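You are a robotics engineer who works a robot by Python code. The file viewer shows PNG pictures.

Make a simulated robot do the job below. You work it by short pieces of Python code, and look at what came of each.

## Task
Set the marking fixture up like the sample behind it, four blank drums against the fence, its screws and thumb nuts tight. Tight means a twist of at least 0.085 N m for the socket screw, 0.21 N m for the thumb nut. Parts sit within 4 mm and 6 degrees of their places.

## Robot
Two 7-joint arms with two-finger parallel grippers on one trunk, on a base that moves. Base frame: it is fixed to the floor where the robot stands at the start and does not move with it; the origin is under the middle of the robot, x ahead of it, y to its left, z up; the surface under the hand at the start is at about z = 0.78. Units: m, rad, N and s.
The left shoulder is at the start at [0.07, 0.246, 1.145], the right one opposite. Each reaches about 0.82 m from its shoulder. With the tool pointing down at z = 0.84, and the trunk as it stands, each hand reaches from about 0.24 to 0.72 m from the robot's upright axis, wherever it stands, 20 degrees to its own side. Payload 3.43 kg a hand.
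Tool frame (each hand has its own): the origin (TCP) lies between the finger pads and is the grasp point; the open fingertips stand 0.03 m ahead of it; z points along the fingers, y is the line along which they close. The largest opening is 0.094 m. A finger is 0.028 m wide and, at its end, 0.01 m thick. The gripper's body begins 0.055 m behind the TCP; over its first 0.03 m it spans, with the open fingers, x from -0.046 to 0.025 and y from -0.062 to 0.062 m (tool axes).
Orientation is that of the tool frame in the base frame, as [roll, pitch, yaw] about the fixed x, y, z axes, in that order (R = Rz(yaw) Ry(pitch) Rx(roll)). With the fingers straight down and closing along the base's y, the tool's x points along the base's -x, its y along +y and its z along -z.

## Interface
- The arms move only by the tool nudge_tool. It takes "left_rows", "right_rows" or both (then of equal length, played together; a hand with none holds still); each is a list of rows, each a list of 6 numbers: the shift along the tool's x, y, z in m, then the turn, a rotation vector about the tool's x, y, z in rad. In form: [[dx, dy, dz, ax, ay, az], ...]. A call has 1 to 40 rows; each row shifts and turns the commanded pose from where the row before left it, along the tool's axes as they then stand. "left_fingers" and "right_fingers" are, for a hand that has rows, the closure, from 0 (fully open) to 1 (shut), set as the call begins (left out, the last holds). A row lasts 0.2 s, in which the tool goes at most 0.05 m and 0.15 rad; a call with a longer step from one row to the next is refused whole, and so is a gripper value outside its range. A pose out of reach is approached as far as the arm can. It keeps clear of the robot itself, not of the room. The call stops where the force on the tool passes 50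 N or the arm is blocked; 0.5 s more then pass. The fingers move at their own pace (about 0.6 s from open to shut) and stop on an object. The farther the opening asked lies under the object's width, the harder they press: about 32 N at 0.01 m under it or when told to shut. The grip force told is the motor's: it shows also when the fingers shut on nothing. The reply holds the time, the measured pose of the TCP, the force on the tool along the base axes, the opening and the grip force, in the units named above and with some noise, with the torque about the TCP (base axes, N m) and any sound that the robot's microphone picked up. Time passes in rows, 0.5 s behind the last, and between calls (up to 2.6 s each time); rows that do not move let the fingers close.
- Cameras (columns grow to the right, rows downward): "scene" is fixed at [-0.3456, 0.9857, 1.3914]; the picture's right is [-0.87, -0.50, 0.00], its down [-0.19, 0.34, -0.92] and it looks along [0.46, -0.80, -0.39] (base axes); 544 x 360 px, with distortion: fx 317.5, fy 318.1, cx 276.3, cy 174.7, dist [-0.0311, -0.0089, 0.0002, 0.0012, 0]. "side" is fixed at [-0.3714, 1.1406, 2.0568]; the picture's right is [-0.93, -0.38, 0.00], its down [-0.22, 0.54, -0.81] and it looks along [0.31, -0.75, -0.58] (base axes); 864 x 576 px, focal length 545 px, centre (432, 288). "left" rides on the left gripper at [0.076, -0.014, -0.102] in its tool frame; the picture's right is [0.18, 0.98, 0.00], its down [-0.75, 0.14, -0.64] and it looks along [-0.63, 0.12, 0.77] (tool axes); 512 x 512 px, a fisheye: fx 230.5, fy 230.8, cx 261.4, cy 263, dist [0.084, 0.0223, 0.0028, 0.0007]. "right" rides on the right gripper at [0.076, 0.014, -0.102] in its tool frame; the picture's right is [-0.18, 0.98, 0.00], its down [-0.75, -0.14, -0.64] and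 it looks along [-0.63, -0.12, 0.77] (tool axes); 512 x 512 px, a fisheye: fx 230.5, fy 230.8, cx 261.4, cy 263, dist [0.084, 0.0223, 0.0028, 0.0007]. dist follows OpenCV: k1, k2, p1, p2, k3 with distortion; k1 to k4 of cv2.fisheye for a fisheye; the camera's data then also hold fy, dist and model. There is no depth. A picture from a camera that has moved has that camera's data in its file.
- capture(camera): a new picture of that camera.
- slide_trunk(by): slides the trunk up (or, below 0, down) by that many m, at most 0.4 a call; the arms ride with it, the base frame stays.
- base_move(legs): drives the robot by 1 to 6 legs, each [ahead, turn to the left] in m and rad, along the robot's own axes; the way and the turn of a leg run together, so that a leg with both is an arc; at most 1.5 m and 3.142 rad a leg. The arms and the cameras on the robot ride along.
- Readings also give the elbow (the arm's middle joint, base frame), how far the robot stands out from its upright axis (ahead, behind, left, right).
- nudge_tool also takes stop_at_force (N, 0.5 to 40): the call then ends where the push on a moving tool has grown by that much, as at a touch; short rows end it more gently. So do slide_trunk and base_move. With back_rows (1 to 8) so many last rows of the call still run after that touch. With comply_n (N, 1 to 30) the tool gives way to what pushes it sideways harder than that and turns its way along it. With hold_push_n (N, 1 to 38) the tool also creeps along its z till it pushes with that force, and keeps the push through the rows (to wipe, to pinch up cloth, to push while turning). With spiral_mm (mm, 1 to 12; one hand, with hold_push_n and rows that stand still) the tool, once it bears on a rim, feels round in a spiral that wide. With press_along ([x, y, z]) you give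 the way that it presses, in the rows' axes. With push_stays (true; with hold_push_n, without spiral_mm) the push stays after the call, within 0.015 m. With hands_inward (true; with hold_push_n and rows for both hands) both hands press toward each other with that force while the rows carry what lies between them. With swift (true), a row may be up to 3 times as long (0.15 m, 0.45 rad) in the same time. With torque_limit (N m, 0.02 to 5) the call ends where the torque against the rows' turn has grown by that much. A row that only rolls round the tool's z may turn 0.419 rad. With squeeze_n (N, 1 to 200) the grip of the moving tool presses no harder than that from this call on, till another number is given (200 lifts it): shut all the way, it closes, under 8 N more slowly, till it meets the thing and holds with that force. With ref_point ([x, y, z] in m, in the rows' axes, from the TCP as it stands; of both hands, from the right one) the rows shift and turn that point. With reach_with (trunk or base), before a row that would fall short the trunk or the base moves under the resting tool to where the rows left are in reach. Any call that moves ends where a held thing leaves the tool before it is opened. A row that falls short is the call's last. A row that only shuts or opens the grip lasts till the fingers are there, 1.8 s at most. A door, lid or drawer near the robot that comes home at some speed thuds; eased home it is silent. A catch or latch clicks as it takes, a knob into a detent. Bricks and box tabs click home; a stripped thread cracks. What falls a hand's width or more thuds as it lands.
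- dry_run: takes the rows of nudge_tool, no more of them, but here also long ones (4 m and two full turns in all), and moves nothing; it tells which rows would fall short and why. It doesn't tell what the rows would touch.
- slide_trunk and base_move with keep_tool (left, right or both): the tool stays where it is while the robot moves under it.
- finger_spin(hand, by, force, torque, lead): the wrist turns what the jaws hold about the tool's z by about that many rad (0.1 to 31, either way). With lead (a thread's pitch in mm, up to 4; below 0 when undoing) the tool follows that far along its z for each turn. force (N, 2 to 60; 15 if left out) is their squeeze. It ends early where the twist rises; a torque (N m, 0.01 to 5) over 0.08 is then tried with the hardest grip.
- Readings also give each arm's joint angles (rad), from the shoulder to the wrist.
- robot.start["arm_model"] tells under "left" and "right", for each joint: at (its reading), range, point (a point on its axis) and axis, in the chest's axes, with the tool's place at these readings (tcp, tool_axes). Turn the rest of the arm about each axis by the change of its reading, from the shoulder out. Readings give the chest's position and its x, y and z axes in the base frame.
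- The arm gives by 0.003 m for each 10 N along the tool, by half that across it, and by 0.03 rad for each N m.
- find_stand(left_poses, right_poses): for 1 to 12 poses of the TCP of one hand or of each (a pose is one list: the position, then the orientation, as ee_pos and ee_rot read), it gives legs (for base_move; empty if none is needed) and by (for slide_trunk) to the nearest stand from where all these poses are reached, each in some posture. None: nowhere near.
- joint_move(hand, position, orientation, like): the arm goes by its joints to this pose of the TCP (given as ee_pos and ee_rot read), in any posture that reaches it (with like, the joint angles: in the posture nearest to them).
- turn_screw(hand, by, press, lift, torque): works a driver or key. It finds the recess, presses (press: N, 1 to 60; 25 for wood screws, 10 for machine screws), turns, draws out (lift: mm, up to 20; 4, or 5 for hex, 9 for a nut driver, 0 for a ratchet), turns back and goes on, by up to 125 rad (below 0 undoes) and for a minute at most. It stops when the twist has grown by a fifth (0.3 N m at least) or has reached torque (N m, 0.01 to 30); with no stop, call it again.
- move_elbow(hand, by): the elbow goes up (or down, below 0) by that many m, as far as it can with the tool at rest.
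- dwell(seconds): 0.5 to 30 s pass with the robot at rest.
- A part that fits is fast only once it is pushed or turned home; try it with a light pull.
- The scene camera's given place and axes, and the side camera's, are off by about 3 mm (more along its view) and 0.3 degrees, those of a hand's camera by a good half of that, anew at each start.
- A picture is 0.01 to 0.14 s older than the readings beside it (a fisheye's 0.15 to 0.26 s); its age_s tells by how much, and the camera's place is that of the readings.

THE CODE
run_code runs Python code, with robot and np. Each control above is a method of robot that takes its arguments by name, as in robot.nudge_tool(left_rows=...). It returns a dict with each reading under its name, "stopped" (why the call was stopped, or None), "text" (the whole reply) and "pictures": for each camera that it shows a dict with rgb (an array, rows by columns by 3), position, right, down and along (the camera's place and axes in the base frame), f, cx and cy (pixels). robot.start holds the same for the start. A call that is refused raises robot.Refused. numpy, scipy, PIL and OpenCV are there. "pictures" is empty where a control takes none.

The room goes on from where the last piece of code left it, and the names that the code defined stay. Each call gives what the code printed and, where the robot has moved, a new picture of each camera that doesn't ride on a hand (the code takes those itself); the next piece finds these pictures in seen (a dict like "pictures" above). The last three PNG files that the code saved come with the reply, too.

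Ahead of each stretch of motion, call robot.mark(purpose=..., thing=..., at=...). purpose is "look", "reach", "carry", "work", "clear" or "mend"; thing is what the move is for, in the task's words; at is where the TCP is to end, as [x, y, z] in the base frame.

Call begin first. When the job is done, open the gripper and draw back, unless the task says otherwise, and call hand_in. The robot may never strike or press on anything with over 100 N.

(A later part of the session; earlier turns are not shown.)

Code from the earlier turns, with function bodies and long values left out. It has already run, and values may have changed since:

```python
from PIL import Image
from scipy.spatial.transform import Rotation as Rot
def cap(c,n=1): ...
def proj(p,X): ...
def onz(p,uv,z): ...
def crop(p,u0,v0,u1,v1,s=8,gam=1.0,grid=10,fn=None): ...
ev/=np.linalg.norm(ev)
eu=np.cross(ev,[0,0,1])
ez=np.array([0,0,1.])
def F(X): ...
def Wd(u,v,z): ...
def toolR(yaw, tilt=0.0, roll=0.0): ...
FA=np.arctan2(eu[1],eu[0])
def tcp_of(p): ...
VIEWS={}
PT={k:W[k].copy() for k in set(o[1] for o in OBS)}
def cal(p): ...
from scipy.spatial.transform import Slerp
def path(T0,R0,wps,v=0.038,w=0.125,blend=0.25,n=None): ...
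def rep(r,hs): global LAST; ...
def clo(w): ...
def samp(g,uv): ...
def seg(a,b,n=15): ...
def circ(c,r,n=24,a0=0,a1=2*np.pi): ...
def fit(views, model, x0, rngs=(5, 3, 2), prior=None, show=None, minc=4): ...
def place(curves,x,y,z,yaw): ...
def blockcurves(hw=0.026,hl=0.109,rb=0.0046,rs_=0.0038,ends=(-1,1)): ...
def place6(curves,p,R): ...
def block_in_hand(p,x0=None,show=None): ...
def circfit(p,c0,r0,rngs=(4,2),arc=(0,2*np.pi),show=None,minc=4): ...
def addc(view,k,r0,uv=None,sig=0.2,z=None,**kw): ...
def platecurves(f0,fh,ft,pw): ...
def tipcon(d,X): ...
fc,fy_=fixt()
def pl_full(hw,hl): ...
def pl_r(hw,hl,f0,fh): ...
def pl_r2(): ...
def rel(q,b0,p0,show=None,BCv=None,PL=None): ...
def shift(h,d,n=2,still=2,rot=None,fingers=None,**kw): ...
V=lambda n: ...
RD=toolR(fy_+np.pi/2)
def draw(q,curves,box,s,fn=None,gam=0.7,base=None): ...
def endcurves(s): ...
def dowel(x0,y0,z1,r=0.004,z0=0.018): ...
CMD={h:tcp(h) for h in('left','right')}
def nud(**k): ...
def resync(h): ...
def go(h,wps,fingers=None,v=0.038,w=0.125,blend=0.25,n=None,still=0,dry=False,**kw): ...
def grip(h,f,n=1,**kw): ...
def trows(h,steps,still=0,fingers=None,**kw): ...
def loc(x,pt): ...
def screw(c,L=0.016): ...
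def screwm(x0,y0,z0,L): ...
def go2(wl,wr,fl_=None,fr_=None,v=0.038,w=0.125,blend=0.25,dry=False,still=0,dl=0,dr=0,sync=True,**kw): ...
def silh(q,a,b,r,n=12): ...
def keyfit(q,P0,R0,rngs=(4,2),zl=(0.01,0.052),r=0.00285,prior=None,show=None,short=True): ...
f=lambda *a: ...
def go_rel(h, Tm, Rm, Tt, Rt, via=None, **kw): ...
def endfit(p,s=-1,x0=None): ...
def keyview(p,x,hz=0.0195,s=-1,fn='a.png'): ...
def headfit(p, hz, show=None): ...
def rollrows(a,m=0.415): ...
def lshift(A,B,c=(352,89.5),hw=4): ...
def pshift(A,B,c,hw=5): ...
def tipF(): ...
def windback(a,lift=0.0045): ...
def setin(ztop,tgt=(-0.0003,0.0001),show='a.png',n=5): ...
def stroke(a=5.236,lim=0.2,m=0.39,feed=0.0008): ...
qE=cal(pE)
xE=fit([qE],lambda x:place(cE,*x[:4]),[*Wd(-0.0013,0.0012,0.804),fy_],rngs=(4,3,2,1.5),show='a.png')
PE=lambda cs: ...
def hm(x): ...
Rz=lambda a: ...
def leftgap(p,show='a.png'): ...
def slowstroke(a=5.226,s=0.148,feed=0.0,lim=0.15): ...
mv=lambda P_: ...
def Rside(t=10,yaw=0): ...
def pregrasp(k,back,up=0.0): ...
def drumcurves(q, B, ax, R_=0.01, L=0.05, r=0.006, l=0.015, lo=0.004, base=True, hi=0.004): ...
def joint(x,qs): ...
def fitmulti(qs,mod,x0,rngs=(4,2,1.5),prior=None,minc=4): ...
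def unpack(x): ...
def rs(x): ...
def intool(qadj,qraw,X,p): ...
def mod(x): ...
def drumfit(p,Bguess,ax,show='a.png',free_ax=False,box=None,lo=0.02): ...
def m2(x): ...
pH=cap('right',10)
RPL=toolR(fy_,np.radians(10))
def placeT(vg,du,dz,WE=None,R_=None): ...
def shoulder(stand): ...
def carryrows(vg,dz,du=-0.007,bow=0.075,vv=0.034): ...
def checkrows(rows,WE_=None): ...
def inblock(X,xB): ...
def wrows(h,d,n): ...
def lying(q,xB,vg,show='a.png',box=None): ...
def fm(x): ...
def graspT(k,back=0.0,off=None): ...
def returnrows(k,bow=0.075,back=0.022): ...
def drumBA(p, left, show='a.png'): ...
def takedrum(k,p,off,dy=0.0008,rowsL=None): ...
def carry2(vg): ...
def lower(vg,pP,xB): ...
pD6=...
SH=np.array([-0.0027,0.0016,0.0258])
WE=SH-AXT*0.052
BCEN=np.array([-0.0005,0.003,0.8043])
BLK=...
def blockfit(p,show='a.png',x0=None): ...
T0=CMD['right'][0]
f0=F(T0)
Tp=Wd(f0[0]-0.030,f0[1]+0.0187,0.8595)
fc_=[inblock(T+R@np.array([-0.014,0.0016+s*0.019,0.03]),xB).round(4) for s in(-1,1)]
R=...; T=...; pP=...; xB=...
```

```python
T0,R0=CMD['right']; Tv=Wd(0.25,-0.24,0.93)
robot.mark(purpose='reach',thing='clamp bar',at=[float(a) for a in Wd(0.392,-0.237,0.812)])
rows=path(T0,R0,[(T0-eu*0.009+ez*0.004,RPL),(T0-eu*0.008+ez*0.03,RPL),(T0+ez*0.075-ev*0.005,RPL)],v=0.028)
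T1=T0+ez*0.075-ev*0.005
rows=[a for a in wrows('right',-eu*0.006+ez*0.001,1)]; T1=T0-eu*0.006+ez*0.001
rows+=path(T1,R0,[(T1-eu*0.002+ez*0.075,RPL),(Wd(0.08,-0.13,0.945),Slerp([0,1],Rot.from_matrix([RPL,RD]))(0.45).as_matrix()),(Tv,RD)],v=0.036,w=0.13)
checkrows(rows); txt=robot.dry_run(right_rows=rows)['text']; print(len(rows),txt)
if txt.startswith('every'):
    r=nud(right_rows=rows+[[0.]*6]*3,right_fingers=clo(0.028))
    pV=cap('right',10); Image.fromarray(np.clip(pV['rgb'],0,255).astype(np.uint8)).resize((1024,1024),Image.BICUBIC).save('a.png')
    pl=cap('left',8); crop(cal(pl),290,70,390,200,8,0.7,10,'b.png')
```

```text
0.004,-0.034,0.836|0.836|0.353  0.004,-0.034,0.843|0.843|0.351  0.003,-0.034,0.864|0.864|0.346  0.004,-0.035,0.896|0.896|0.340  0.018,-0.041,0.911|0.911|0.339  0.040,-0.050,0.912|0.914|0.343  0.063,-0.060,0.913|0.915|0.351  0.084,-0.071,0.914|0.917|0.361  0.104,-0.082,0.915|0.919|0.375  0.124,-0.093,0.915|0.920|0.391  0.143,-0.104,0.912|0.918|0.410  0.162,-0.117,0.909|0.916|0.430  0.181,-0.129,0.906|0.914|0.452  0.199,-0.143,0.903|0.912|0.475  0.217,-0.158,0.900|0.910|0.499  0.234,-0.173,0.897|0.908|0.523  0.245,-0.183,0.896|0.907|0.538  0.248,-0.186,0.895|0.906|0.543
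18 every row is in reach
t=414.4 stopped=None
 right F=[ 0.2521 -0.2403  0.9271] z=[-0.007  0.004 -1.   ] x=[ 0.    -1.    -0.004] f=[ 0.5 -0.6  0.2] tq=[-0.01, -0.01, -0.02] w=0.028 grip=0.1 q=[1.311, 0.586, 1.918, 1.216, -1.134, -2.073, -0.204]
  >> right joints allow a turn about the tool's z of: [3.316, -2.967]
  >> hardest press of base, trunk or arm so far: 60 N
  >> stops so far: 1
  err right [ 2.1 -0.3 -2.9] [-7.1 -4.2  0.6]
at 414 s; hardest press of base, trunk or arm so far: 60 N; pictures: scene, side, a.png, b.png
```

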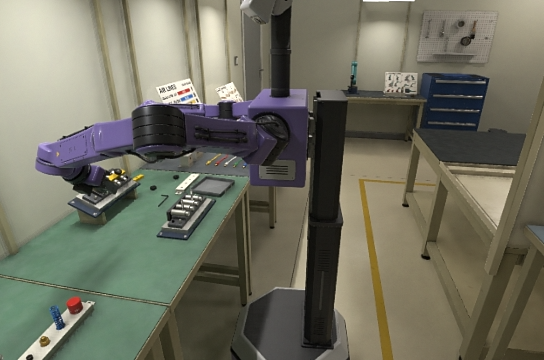

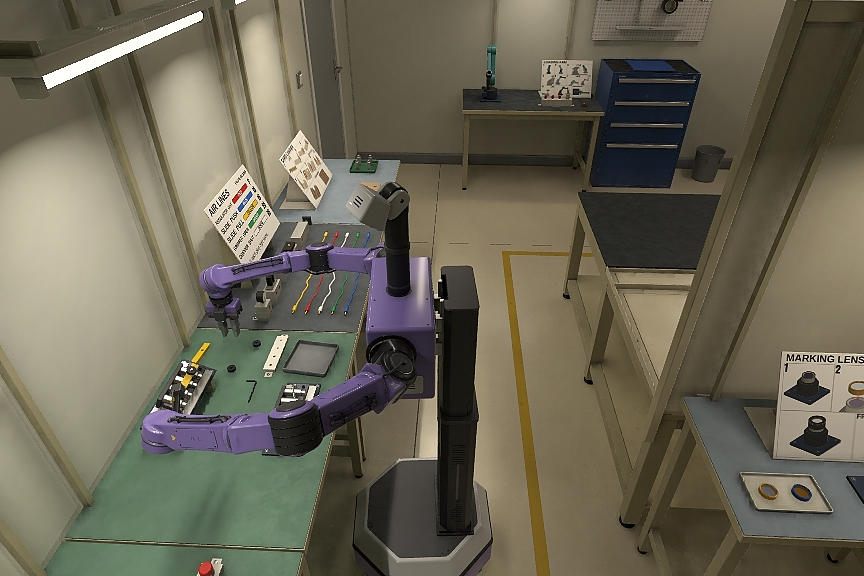

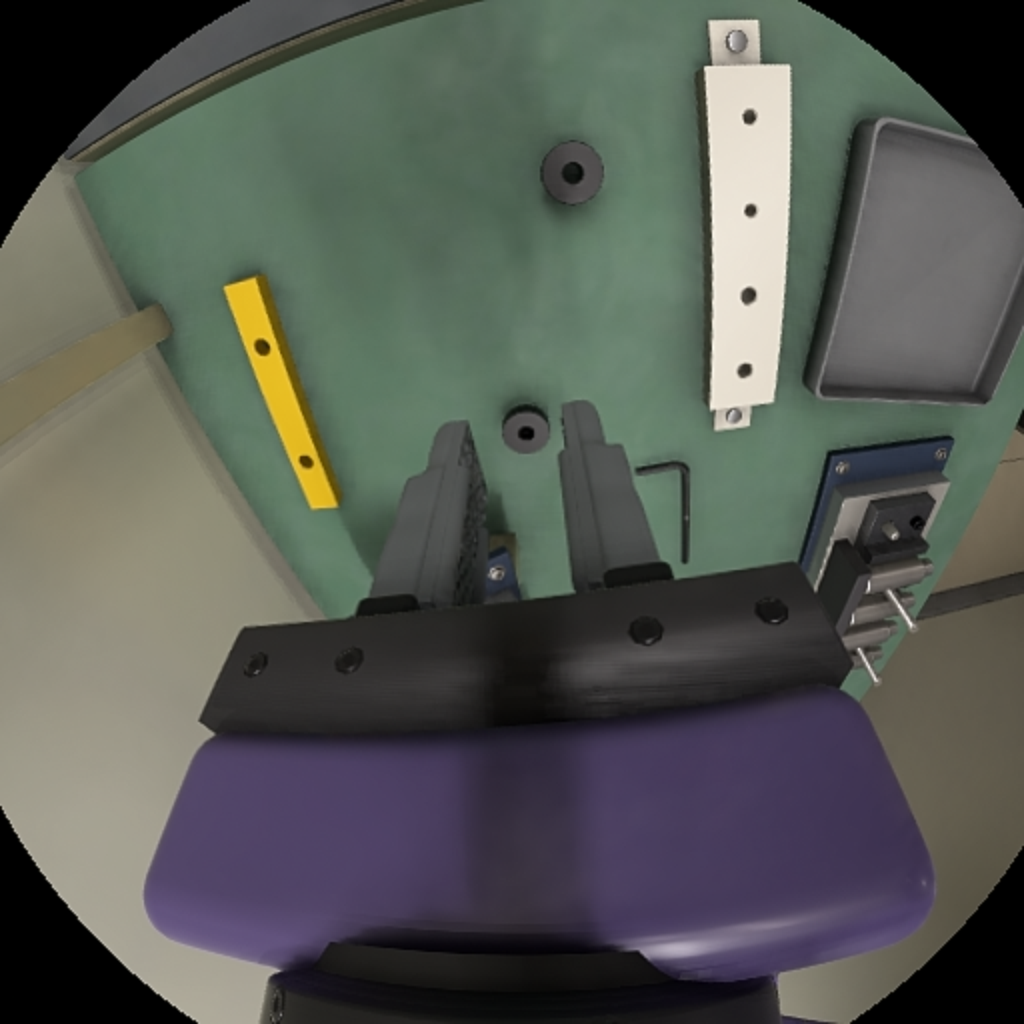

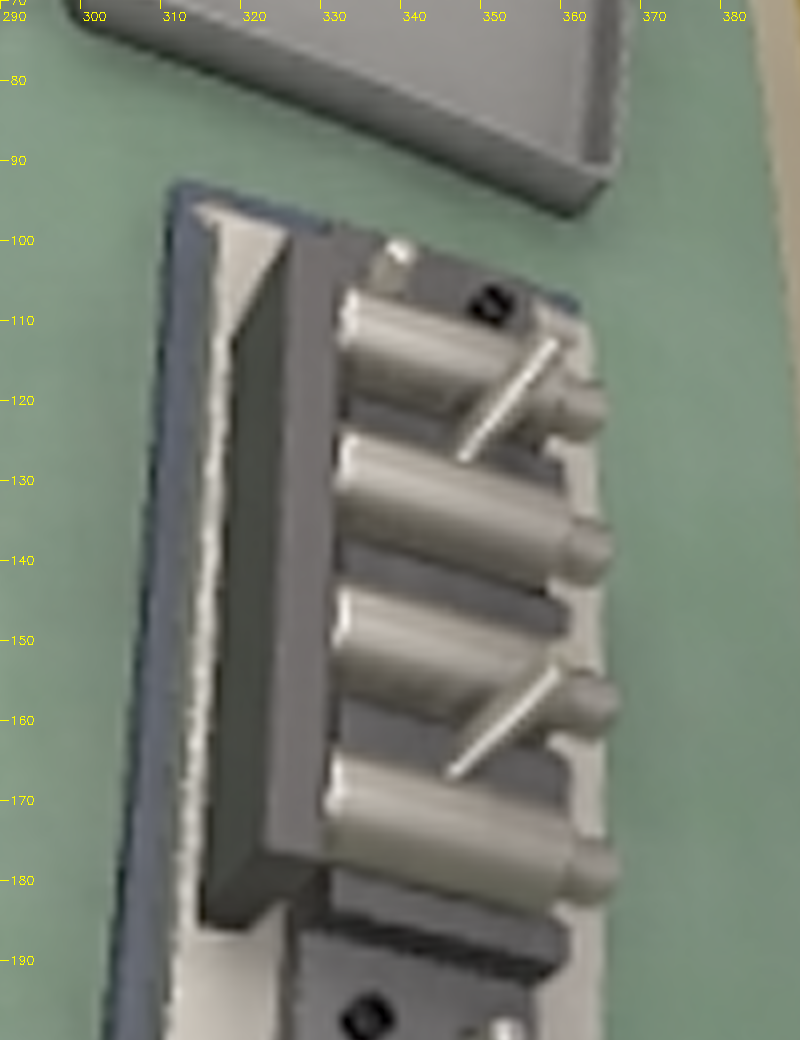

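```python
qV=cal(pV)
print('post',[F(onz(qV,uv,0.78)).round(3) for uv in [(86,160),(80,152),(81,172)]],'back edge',[F(onz(qV,uv,0.78)).round(3) for uv in [(39,90),(66,148),(85,187),(160,305)]])
print('sample foot',[F(onz(qV,uv,0.78)).round(3) for uv in [(258,267),(246,267)]])
def barcurves(L=0.15,W=0.02,H=0.01,rh=0.0045,hs=0.038,mid=0.0):
    cs=[]
    for s in(-1,1):
        cs+=[seg((s*W/2,-L/2+0.002,H),(s*W/2,-mid-0.001,H),16),seg((s*W/2,mid+0.001,H),(s*W/2,L/2-0.002,H),16),seg((-W/2+0.001,s*L/2,H),(W/2-0.001,s*L/2,H),8),circ((0,s*hs,H),rh,16)]
    return cs
def m(x): return place(barcurves(x[4],x[5],x[6],x[7])+[seg((-x[5]/2,-x[4]/2+0.002,0),(-x[5]/2,x[4]/2-0.002,0),24)],*x[:4])
xbar=fit([qV],m,[*Wd(0.3925,-0.237,0.78),FA-0.045,0.15,0.02,0.01,0.0045],rngs=(6,4,2,1.5),prior=[.01,.01,.003,.1,.01,.005,.005,.002],show='a.png'); print(F(xbar[:3]).round(4),np.degrees(xbar[3]-FA).round(2),xbar[4:].round(4))
NT={}
for k in('N1','N2'):
    c0=PT[k].copy(); c0[2]=0.792
    c,r_=circfit(qV,c0,0.0045,rngs=(4,2,1.5)); c2,r2=circfit(qV,c,0.0135,rngs=(3,2,1.5)); print(k,F(c).round(4),r_,F(c2).round(4),r2); NT[k]=c
Image.fromarray(np.hstack([crop(qV,262,62,312,112,10,0.5,10),crop(qV,238,190,288,240,10,0.5,10)])).save('b.png')
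crop(cal(pH),395,70,455,125,14,0.6,10,'c.png');
```

```text
post [array([ 0.447, -0.304,  0.78 ]), array([ 0.45 , -0.315,  0.78 ]), array([ 0.463, -0.293,  0.78 ])] back edge [array([ 0.465, -0.396,  0.78 ]), array([ 0.466, -0.326,  0.78 ]), array([ 0.469, -0.274,  0.78 ]), array([ 0.468, -0.048,  0.78 ])]
sample foot [array([ 0.279, -0.103,  0.78 ]), array([ 0.296, -0.106,  0.78 ])]
fit rms px 0.15 n 144
[ 0.3933 -0.2356  0.7917] -5.5 [ 1.499e-01  2.030e-02 -1.000e-04  4.900e-03]
fit rms px 0.12 n 32
fit rms px 0.34 n 32
N1 [ 0.2122 -0.3181  0.792 ] 0.0048730521532777925 [ 0.212  -0.3187  0.792 ] 0.013912686858882127
fit rms px 0.15 n 32
fit rms px 0.17 n 32
N2 [ 0.2571 -0.1887  0.792 ] 0.004639395172997935 [ 0.2572 -0.1884  0.792 ] 0.013758816208262232
at 414 s; hardest press of base, trunk or arm so far: 60 N; pictures: a.png, b.png, c.png
```

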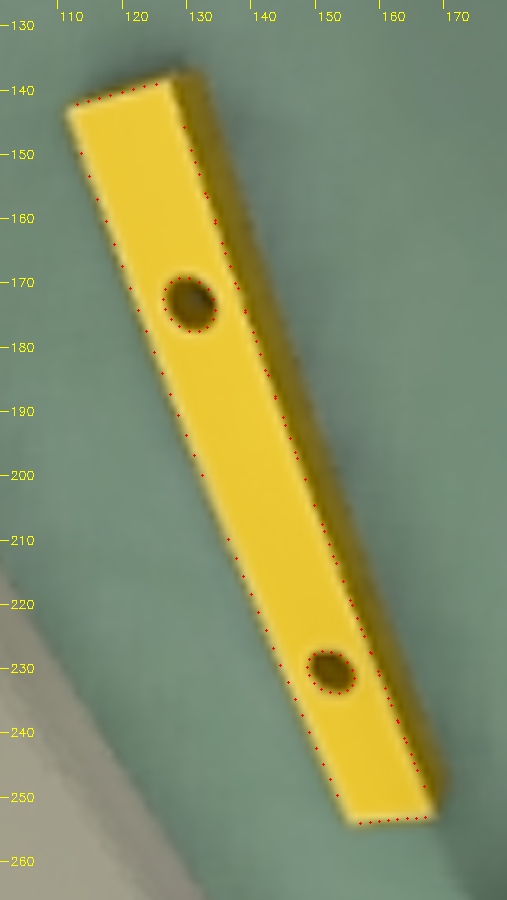

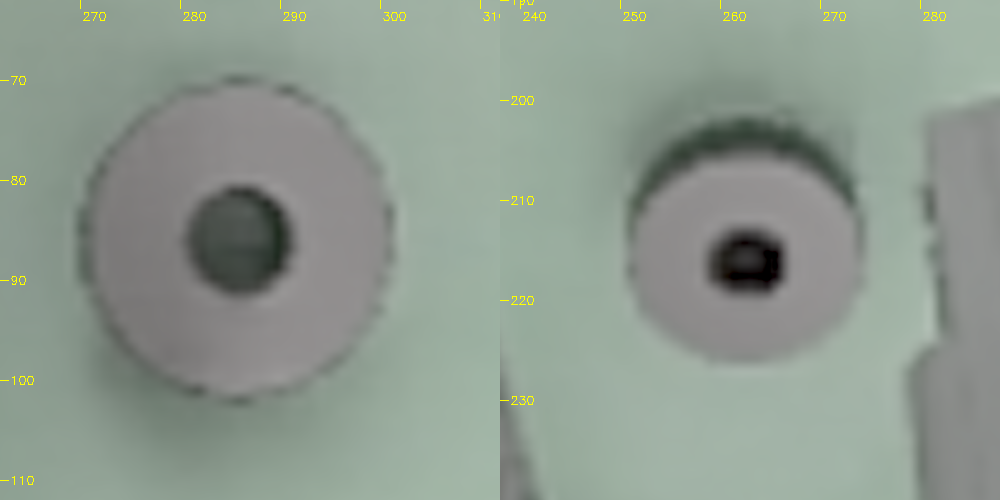

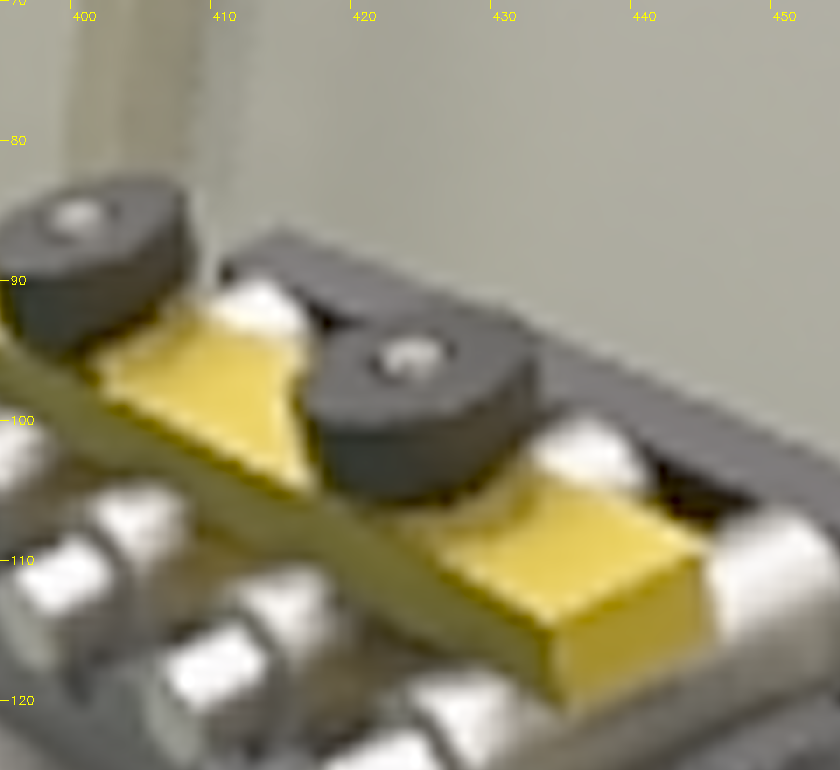

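```python
r=robot.base_move(legs=[[0.0,0.46]],keep_tool='right'); rep(r,['left','right']); print(r['robot x, y, heading'],r['chest position'])
resync('left'); resync('right'); b=r['robot x, y, heading']; STAND=(b[0],b[1],b[2],r['chest position'][2]); print(F(shoulder(STAND)))
RBAR=toolR(xbar[3]+np.pi/2); print(np.array([eu,ev,ez])@RBAR)
TBAR=np.r_[xbar[:2],0.8125]-RBAR[:,1]*0.0016
T0,R0=CMD['right']
rows=path(T0,R0,[(TBAR+ez*0.085-eu*0.045,RBAR),(TBAR+ez*0.045-eu*0.012,RBAR)],v=0.03); checkrows(rows); print(robot.dry_run(right_rows=rows+path(TBAR+ez*0.045-eu*0.012,RBAR,[(TBAR,RBAR)]))['text'])
```

```text
t=419.1 stopped=None
 left F=[-0.0505  0.4242  1.0011] z=[ 0.317 -0.634 -0.705] x=[ 0.316 -0.63   0.709] f=[ 0.3 -0.1  0.1] tq=[-0.02, -0.01, 0.02] w=0.022 grip=0.1 q=[2.161, 0.908, 0.695, 1.478, 0.072, -1.375, 1.89]
 right F=[ 0.2526 -0.2338  0.9268] z=[-0.001  0.006 -1.   ] x=[ 0.012 -1.    -0.006] f=[ 0.5 -0.3 -0.5] tq=[0.0, -0.01, 0.0] w=0.028 grip=0.1 q=[1.166, 1.494, 1.923, 1.761, -1.023, -1.845, -0.178]
  >> hardest press of base, trunk or arm so far: 60 N
  >> stops so far: 1
[0.1041, 0.0711, 0.89] [0.1042, 0.0692, 1.1431]
[-0.19113531 -0.24096917  1.1431    ]
[[-0.09591214 -0.9953898   0.        ]
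 [-0.9953898   0.09591214  0.        ]
 [ 0.          0.         -1.        ]]
0.256,-0.180,0.891|0.901|0.450  0.273,-0.180,0.886|0.897|0.466  0.300,-0.181,0.878|0.889|0.493  0.328,-0.181,0.870|0.881|0.520  0.354,-0.182,0.859|0.870|0.545  0.372,-0.182,0.840|0.851|0.566  0.383,-0.182,0.827|0.838|0.578  0.386,-0.182,0.823|0.834|0.582
every row is in reach
at 419 s; hardest press of base, trunk or arm so far: 60 N; pictures: scene, side
```

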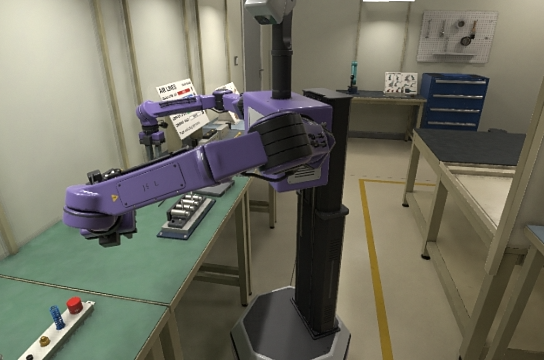

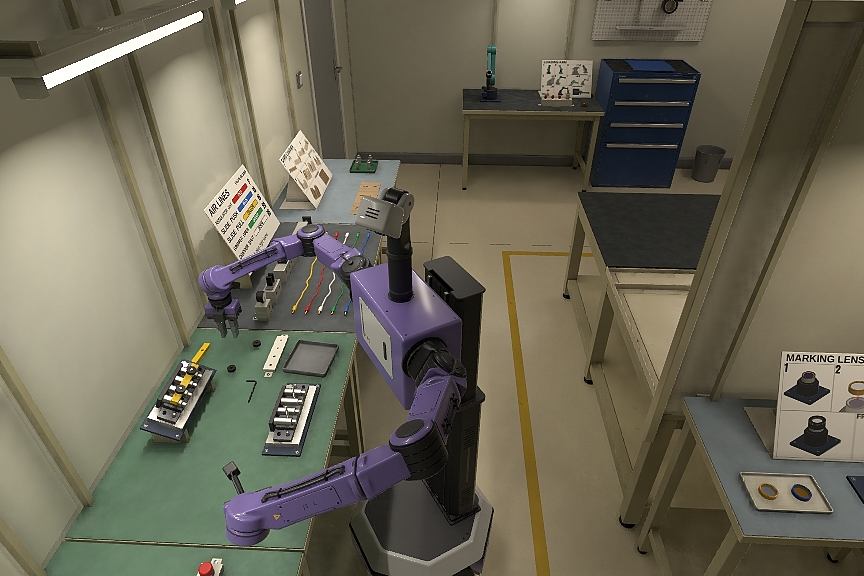

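```python
r=nud(right_rows=rows+[[0.]*6]*3,right_fingers=clo(0.036))
pW=cap('right',10); qW=cal(pW); T,R=tcp_of(pW)
Image.fromarray(np.clip(pW['rgb'],0,255).astype(np.uint8)).resize((1024,1024),Image.BICUBIC).save('b.png')
def barfit(p,x0,show='a.png',H=0.012):
    q=cal(p); cs=barcurves(0.15,0.0203,0,0.0049)
    cs=[cs[0],cs[2],cs[3],cs[4],cs[7]]
    x=fit([q],lambda x:place(cs,*x),x0,rngs=(5,3,1.5),show=show); T,R=tcp_of(p)
    print('bar top centre',F(x[:3]).round(4),np.degrees(x[3]-FA).round(2),'in tool',(R.T@(x[:3]-T)).round(4),'yaw in tool',np.degrees(np.arctan2(*(R.T@Rz(x[3])@[0,-1,0])[1::-1])).round(2)); return x
xb2=barfit(pW,xbar[:4])
crop(cal(cap('side',6)),150,240,290,400,6,0.8,20,'c.png');
```

```text
t=421.4 stopped=None
 right F=[ 0.3834 -0.2369  0.8591] z=[ 0.001  0.003 -1.   ] x=[-0.094 -0.996 -0.003] f=[-1.   0.5 -0.1] tq=[-0.04, -0.02, -0.01] w=0.0363 grip=0.1 q=[1.168, 1.035, 1.939, 0.956, -1.197, -1.768, -0.478]
  >> right joints allow a turn about the tool's z of: [3.491, -2.443]
  >> hardest press of base, trunk or arm so far: 60 N
  >> stops so far: 1
  err right [ 0.5 -1.1  1.6] [ 0.7 -3.2 -2.1]
fit rms px 0.15 n 72
bar top centre [ 0.3923 -0.2341  0.7915] -5.42 in tool [-0.0034 -0.0086  0.0676] yaw in tool 0.04
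at 421 s; hardest press of base, trunk or arm so far: 60 N; pictures: scene, side, b.png, a.png, c.png
```

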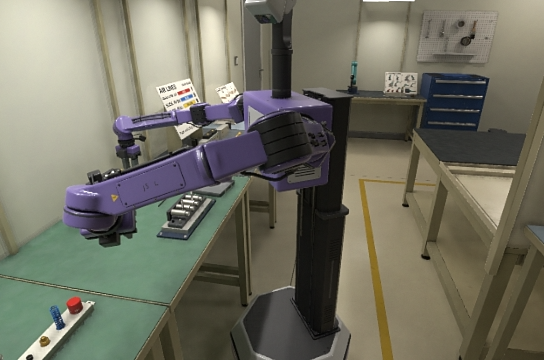

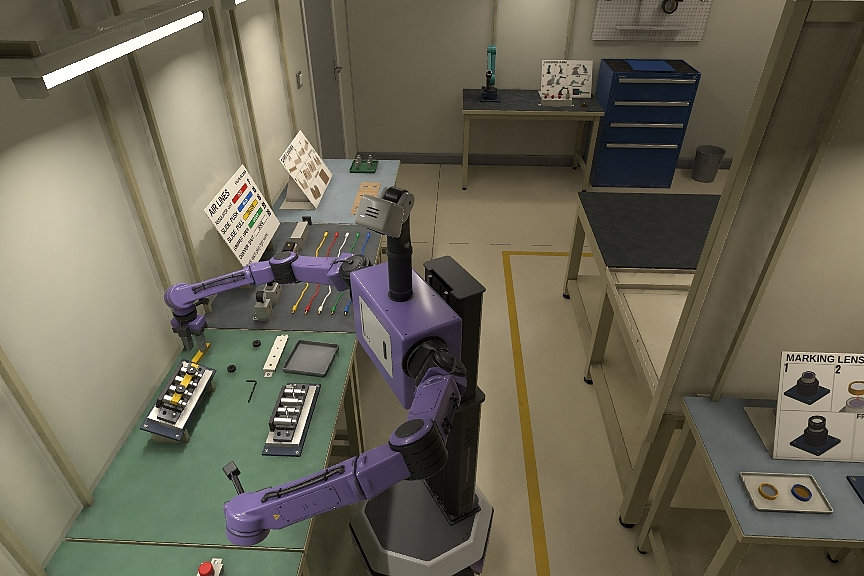

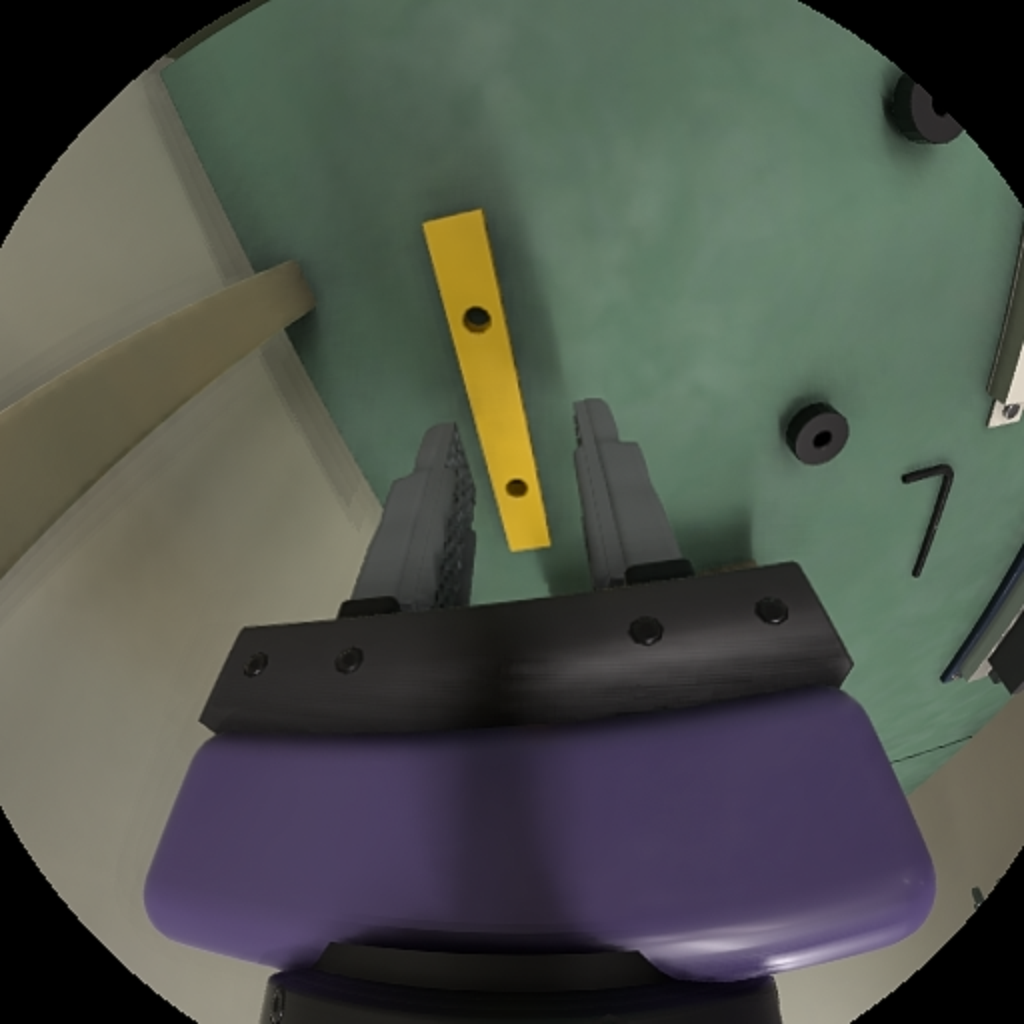

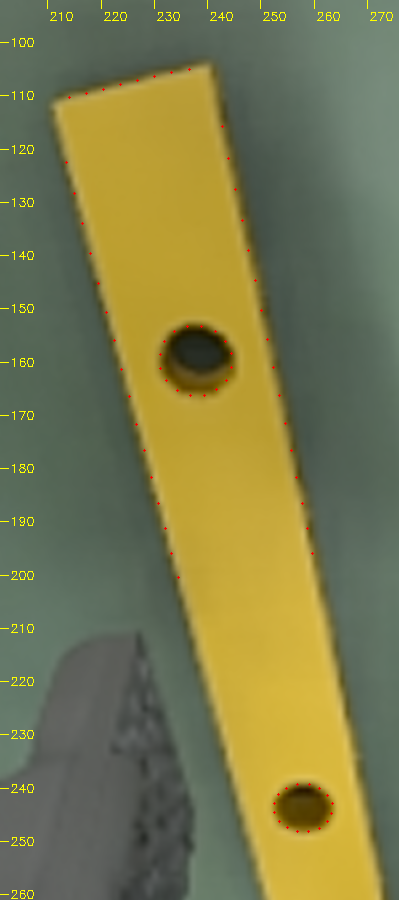

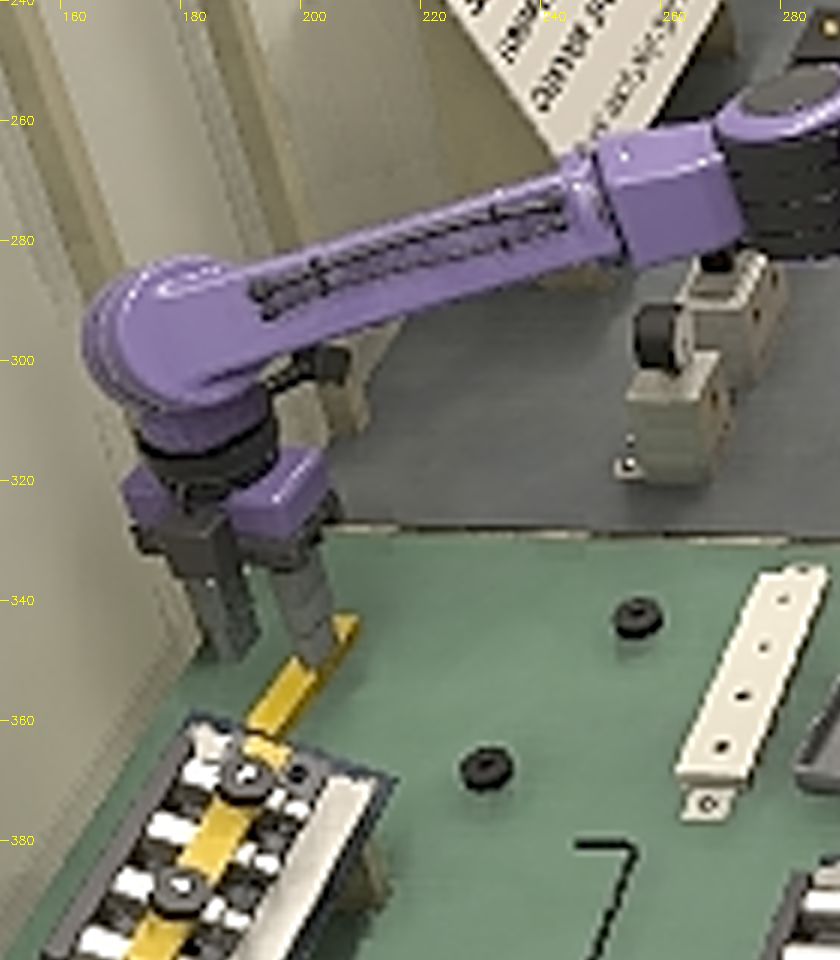

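```python
print('post',[F(onz(qW,uv,0.7805)).round(3) for uv in [(146,130),(158,150)]],'edge',[F(onz(qW,uv,0.7805)).round(3) for uv in [(127,135),(143,166),(190,252)]])
RBAR=toolR(xb2[3]+np.pi/2); TBAR=np.r_[xb2[:2],0.8125]-RBAR[:,1]*0.0016
CMD['right']=(T,CMD['right'][1])
r=go('right',[(TBAR+ez*0.016,RBAR),(TBAR,RBAR)],v=0.02,still=2)
pW=cap('right',8); xb3=barfit(pW,xb2)
```

```text
post [array([ 0.449, -0.315,  0.78 ]), array([ 0.448, -0.298,  0.78 ])] edge [array([ 0.466, -0.318,  0.78 ]), array([ 0.466, -0.291,  0.78 ]), array([ 0.467, -0.198,  0.78 ])]
t=422.9 stopped=None
 right F=[ 0.3929 -0.233   0.8113] z=[-0.     0.001 -1.   ] x=[-0.092 -0.996 -0.001] f=[-0.4 -0.8  0. ] tq=[-0.02, 0.0, 0.02] w=0.0363 grip=0.1 q=[1.141, 0.92, 1.899, 0.763, -1.241, -1.641, -0.609]
  >> right joints allow a turn about the tool's z of: [3.665, -2.269]
  >> hardest press of base, trunk or arm so far: 60 N
  >> stops so far: 1
  err right [-1.   1.3 -1.2] [-0.2 -0.8 -2.2]
fit rms px 0.16 n 72
bar top centre [ 0.3909 -0.2338  0.7895] -5.32 in tool [0.001  0.002  0.0218] yaw in tool 0.02
at 423 s; hardest press of base, trunk or arm so far: 60 N; pictures: scene, side, a.png
```

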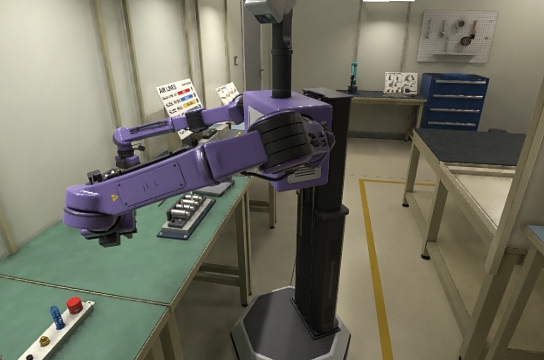

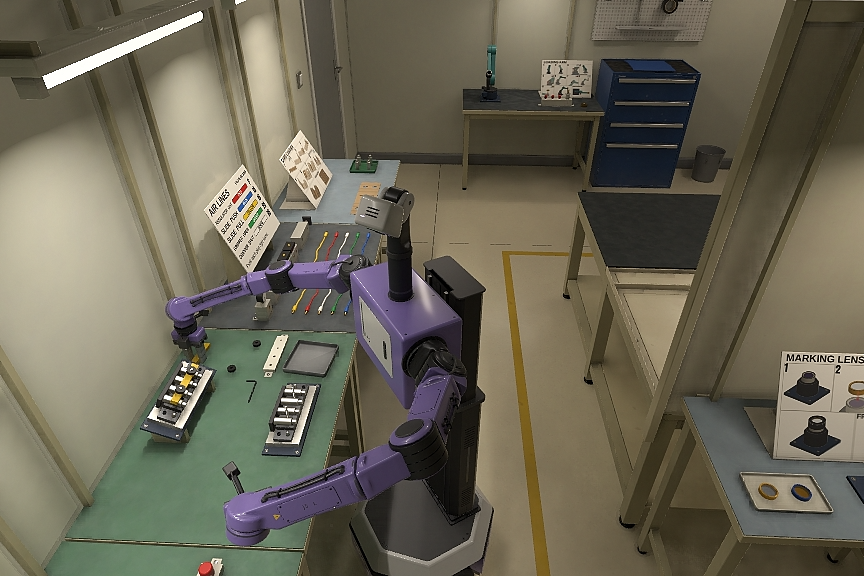

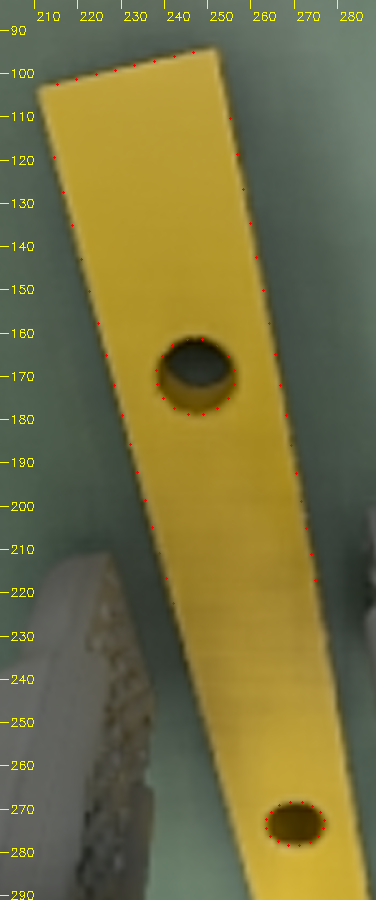

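```python
r=grip('right',1.0,2)
T0,R0=CMD['right']; RST=toolR(fy_-0.003+np.pi/2)
Ta=Wd(-0.0012,0.0036,0.922)-RST@np.array([0.001,0.0016,0])
rows=path(T0,R0,[(T0+ez*0.035-eu*0.004,R0),(Wd(0.19,-0.228,0.905),RST),(Wd(0.05,-0.07,0.93),RST),(Ta,RST)],v=0.034); checkrows(rows)
txt=robot.dry_run(right_rows=rows)['text']; print(len(rows),txt)
if txt.startswith('every') and 0.017<r['right_width']<0.022:
    robot.mark(purpose='carry',thing='clamp bar',at=[float(a) for a in Ta-ez*0.047])
    r=nud(right_rows=rows+[[0.]*6]*3); print(r.get('right_mean force'))
    pB=cap('right',10); crop(cal(pB),170,70,350,310,4.5,0.7,10,'a.png')
```

```text
t=423.7 stopped=None
 right F=[ 0.3931 -0.2331  0.811 ] z=[-0.     0.001 -1.   ] x=[-0.092 -0.996 -0.001] f=[-0.2  0.1  0.6] tq=[0.0, -0.04, 0.0] w=0.0192 grip=31.8 q=[1.141, 0.918, 1.899, 0.761, -1.241, -1.641, -0.611]
  >> right joints allow a turn about the tool's z of: [3.665, -2.269]
  >> hardest press of base, trunk or arm so far: 60 N
  >> stops so far: 1
  err right [-0.4  0.7 -1. ] [-0.2 -0.5 -1.7]
0.396,-0.180,0.783|0.794|0.599  0.393,-0.180,0.802|0.814|0.592  0.369,-0.179,0.819|0.830|0.566  0.337,-0.178,0.828|0.839|0.534  0.305,-0.177,0.837|0.848|0.501  0.272,-0.176,0.846|0.857|0.469  0.240,-0.175,0.855|0.867|0.436  0.208,-0.175,0.865|0.876|0.404  0.180,-0.164,0.872|0.883|0.376  0.158,-0.140,0.876|0.887|0.356  0.136,-0.115,0.879|0.891|0.339  0.115,-0.091,0.883|0.894|0.324  0.093,-0.066,0.887|0.898|0.312  0.072,-0.042,0.891|0.902|0.303  0.050,-0.017,0.894|0.906|0.297  0.032,0.009,0.892|0.904|0.299  0.013,0.037,0.890|0.901|0.306  0.003,0.053,0.888|0.899|0.311  -0.001,0.059,0.887|0.898|0.313
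19 every row is in reach
t=428.2 stopped=None
 right F=[0.0023 0.0045 0.9195] z=[ 0.002 -0.    -1.   ] x=[-0.006 -1.     0.   ] f=[ 0.  -0.2 -0.3] tq=[-0.01, -0.01, -0.02] w=0.0192 grip=32.3 q=[1.262, 0.909, 1.775, 2.292, -1.058, -2.046, 1.037]
  >> right joints allow a turn about the tool's z of: [2.094, -4.363]
  >> hardest press of base, trunk or arm so far: 60 N
  >> stops so far: 1
  err right [ 1.9 -0.1 -2.5] [2.  0.3 4.1]
[-0.44, 0.12, -0.39]
at 428 s; hardest press of base, trunk or arm so far: 60 N; pictures: scene, side, a.png
```

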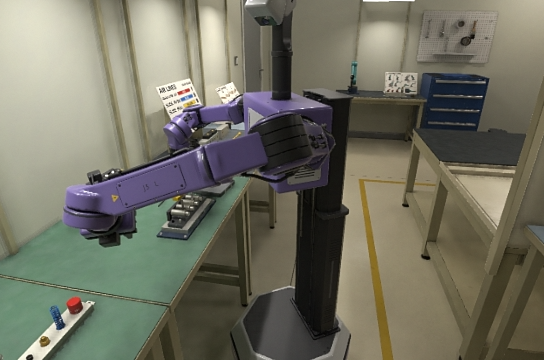

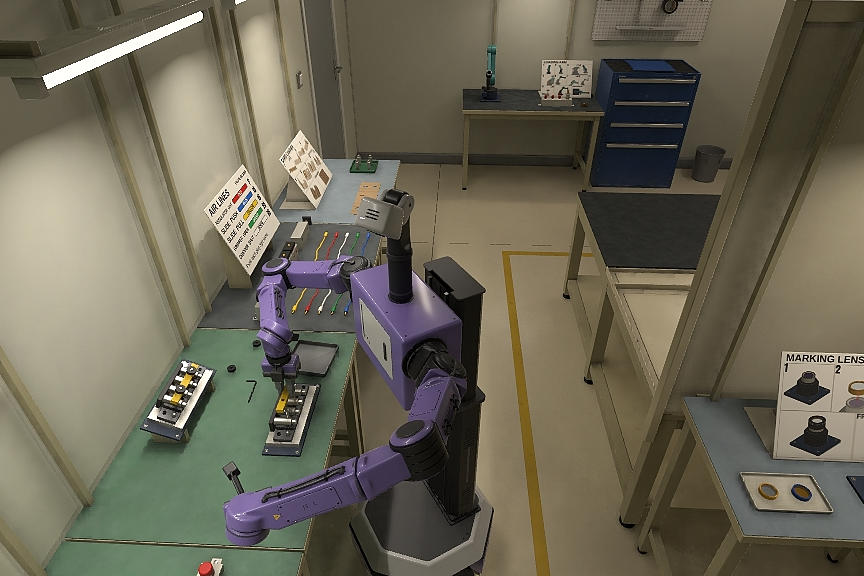

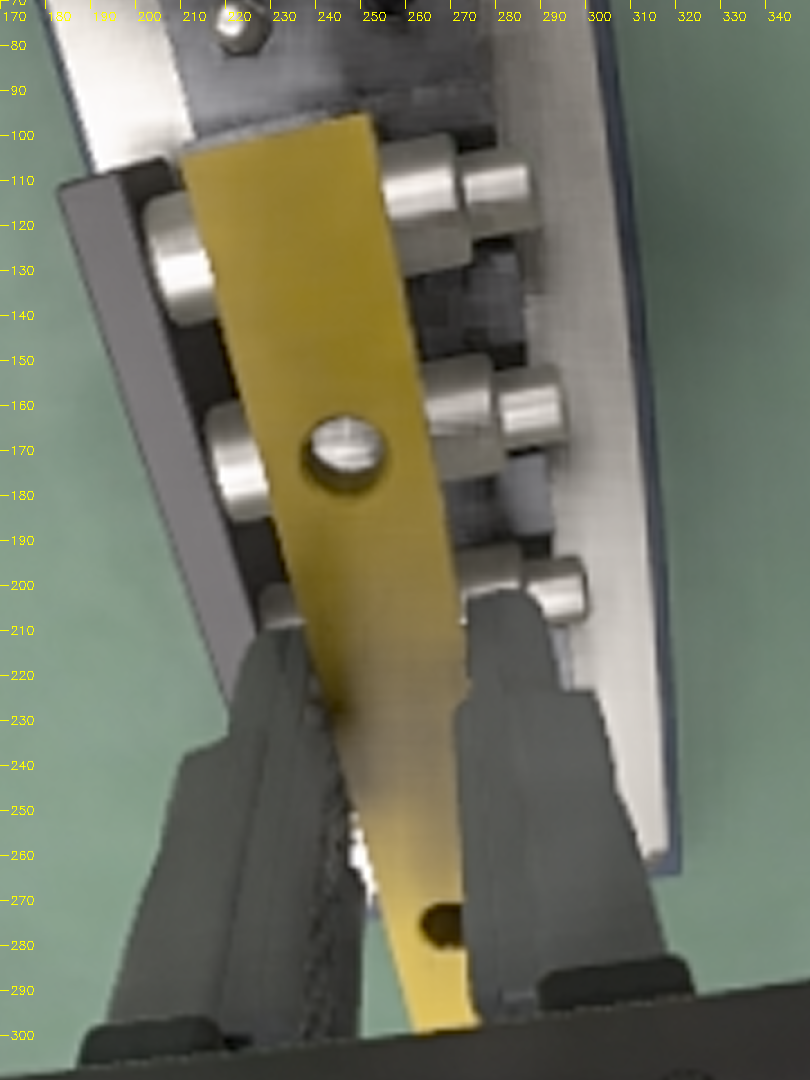

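```python
qB=cal(pB); T,R=tcp_of(pB)
cs=barcurves(0.15,0.0203,0,0.0049); csb=[cs[0],cs[2],cs[3],cs[4],circ((0,0.038,0),0.0049,10,0.3,np.pi+0.2+1.2)]
csb=[seg((-0.01015,-0.073,0),(-0.01015,-0.016,0),16),seg((0.01015,-0.073,0),(0.01015,-0.012,0),16),cs[2],cs[3],seg((0.01015,0.03,0),(0.01015,0.055,0),8),circ((0,0.038,0),0.0049,10,-1.9,1.9)]
xh=fit([qB],lambda x:place(csb,*x),[*(T+R@[0,0.0016,0.0218]),fy_],rngs=(4,2,1.5),show='b.png'); BT=R.T@(xh[:3]-T); print('bar top in tool',BT.round(4),'yaw',np.degrees(xh[3]-fy_).round(2))
FX=[seg((-0.026,-0.108,0.01),(-0.026,-0.082,0.01),10),seg((0.026,-0.108,0.01),(0.026,-0.082,0.01),10),seg((-0.025,-0.109,0.01),(0.025,-0.109,0.01),14),seg((-0.048,-0.11,0),(-0.048,0.11,0),40),seg((0.048,-0.11,0),(0.048,-0.08,0),10),seg((-0.046,-0.114,0),(0.046,-0.114,0),14),circ((-0.013,-0.093,0.015),0.0049,14),circ((0.013,-0.093,0.012),0.005,14)]
xF=fit([qB],lambda x:place(FX,*x),[*Wd(-0.001,0.0036,0.8045),fy_],rngs=(4,2,1.5)); print('block',F(xF[:3]).round(4),np.degrees(xF[3]-fy_).round(2))
dr=sum([drumcurves(qB,xF[:3]+Rz(xF[3])@np.array([0.034,vg,0.0266]),Rz(xF[3])@np.array([-1.,0,0]),0.011,0.052,0.0066,0.012) for vg in(-0.057,-0.019)],[])
draw(qB,place(FX+[circ((0,-0.038,0.068),0.004,14)],*xF)+dr,(165,35,335,200),6,'a.png')
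print('bar centre in block',inblock(xh[:3],xF).round(4),'yaw diff',np.degrees(xh[3]-xF[3]).round(2))
# stud tops from the views taken while the drums went in
for p_ in (pD6,):
    pass
```

```text
fit rms px 0.29 n 74
bar top in tool [0.0006 0.0017 0.0201] yaw -0.56
fit rms px 0.27 n 126
block [-0.0012  0.002   0.8019] 0.01
bar centre in block [0.0018 0.0019 0.0975] yaw diff -0.57
at 428 s; hardest press of base, trunk or arm so far: 60 N; pictures: b.png, a.png
```

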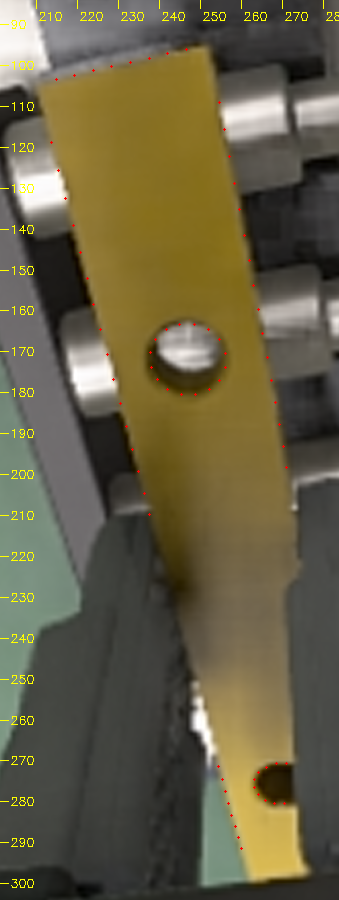

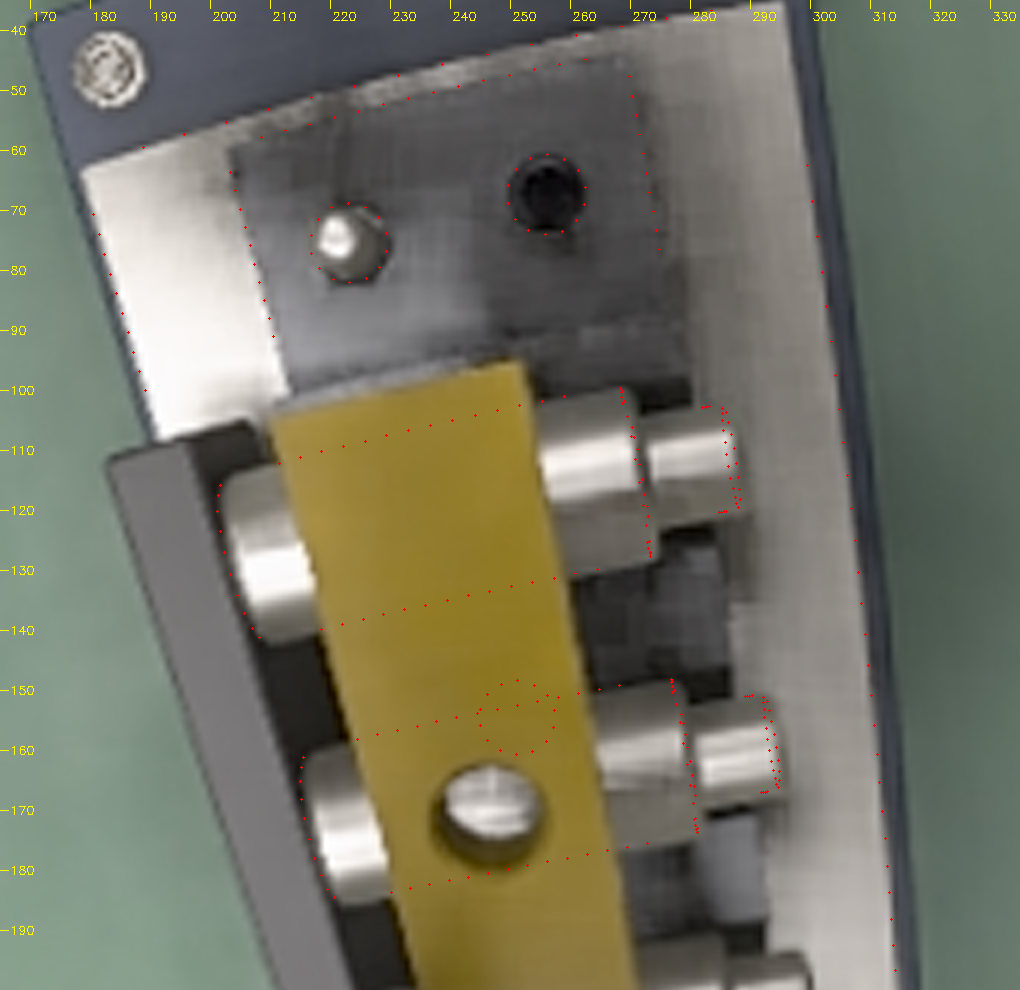

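```python
q6=cal(pD6)
F6=[seg((-0.025,-0.109,0.01),(0.025,-0.109,0.01),14),seg((-0.025,-0.109,0.0),(0.025,-0.109,0.0),14),seg((-0.026,-0.109,0.001),(-0.026,-0.109,0.009),4),seg((0.026,-0.109,0.001),(0.026,-0.109,0.009),4),seg((-0.026,-0.108,0.01),(-0.026,-0.08,0.01),8),seg((0.026,-0.108,0.01),(0.026,-0.09,0.01),6),seg((-0.025,-0.076,0.022),(0.025,-0.076,0.022),14),seg((-0.025,-0.068,0.022),(0.025,-0.068,0.022),14),seg((-0.048,-0.11,0),(-0.048,0.06,0),24),seg((0.048,-0.11,0),(0.048,-0.085,0),8),seg((-0.046,-0.114,0),(0.046,-0.114,0),18)]
x6=fit([q6],lambda x:place(F6,*x),[*Wd(-0.001,0.0036,0.8045),fy_],rngs=(3,2,1.2)); print(F(x6[:3]).round(4),np.degrees(x6[3]-fy_))
def fence(u,h,t,ve): 
    return {'top':[seg((u,-ve+0.002,h),(u,-0.02,h),16)],'back':[seg((u+t,-ve+0.002,h),(u+t,-0.02,h),16)],'end':[seg((u+0.001,-ve,h),(u+t-0.001,-ve,h),6)],'vert':[seg((u,-ve,0.002),(u,-ve,h-0.002),10)],'vertb':[seg((u+t,-ve,0.002),(u+t,-ve,h-0.002),10)],'foot':[seg((u+0.001,-ve,0),(u+t-0.001,-ve,0),6)]}
def fm(x):
    f=fence(*x); g=lambda *k:sum([f[a] for a in k],[])
    return [place(g('top','back','end','vert','vertb','foot'),*x6),place(g('top','back','end'),*xF),place(g('top','back','end'),*xE)]
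xf=fitmulti([q6,qB,qE],fm,[0.034,0.038,0.011,0.075],rngs=(4,2.5,1.5)); print('fence u,h,t,v',xf.round(4))
m_=fm(xf); ex=[seg((xf[0],-0.07,0.0376),(xf[0],0.07,0.0376),40)]
Image.fromarray(np.hstack([draw(q6,m_[0]+place(F6,*x6),(240,95,335,190),7)[:660],draw(qB,m_[1],(175,95,240,190),7)[:660]])).save('a.png')
# the sample, from a view that saw it well
for nm in VIEWS:
    if 'side' in nm or 'scene' in nm: continue
    qv=V(nm); X=Wd(0.36,0.0,0.9); uv=proj(qv,X[None])[0]; d=np.linalg.norm(X-qv['position'])
    if d<0.34 and 30<uv[0]<480 and 20<uv[1]<270 and (X-qv['position'])@qv['along']>0: print(nm,F(qv['position']).round(2),round(d,2),uv.round())
```

```text
fit rms px 0.44 n 128
[5.000e-04 4.900e-03 8.038e-01] 0.15142522121438956
rms 0.15 140
fence u,h,t,v [0.0349 0.0357 0.011  0.0747]
at 428 s; hardest press of base, trunk or arm so far: 60 N; pictures: a.png
```

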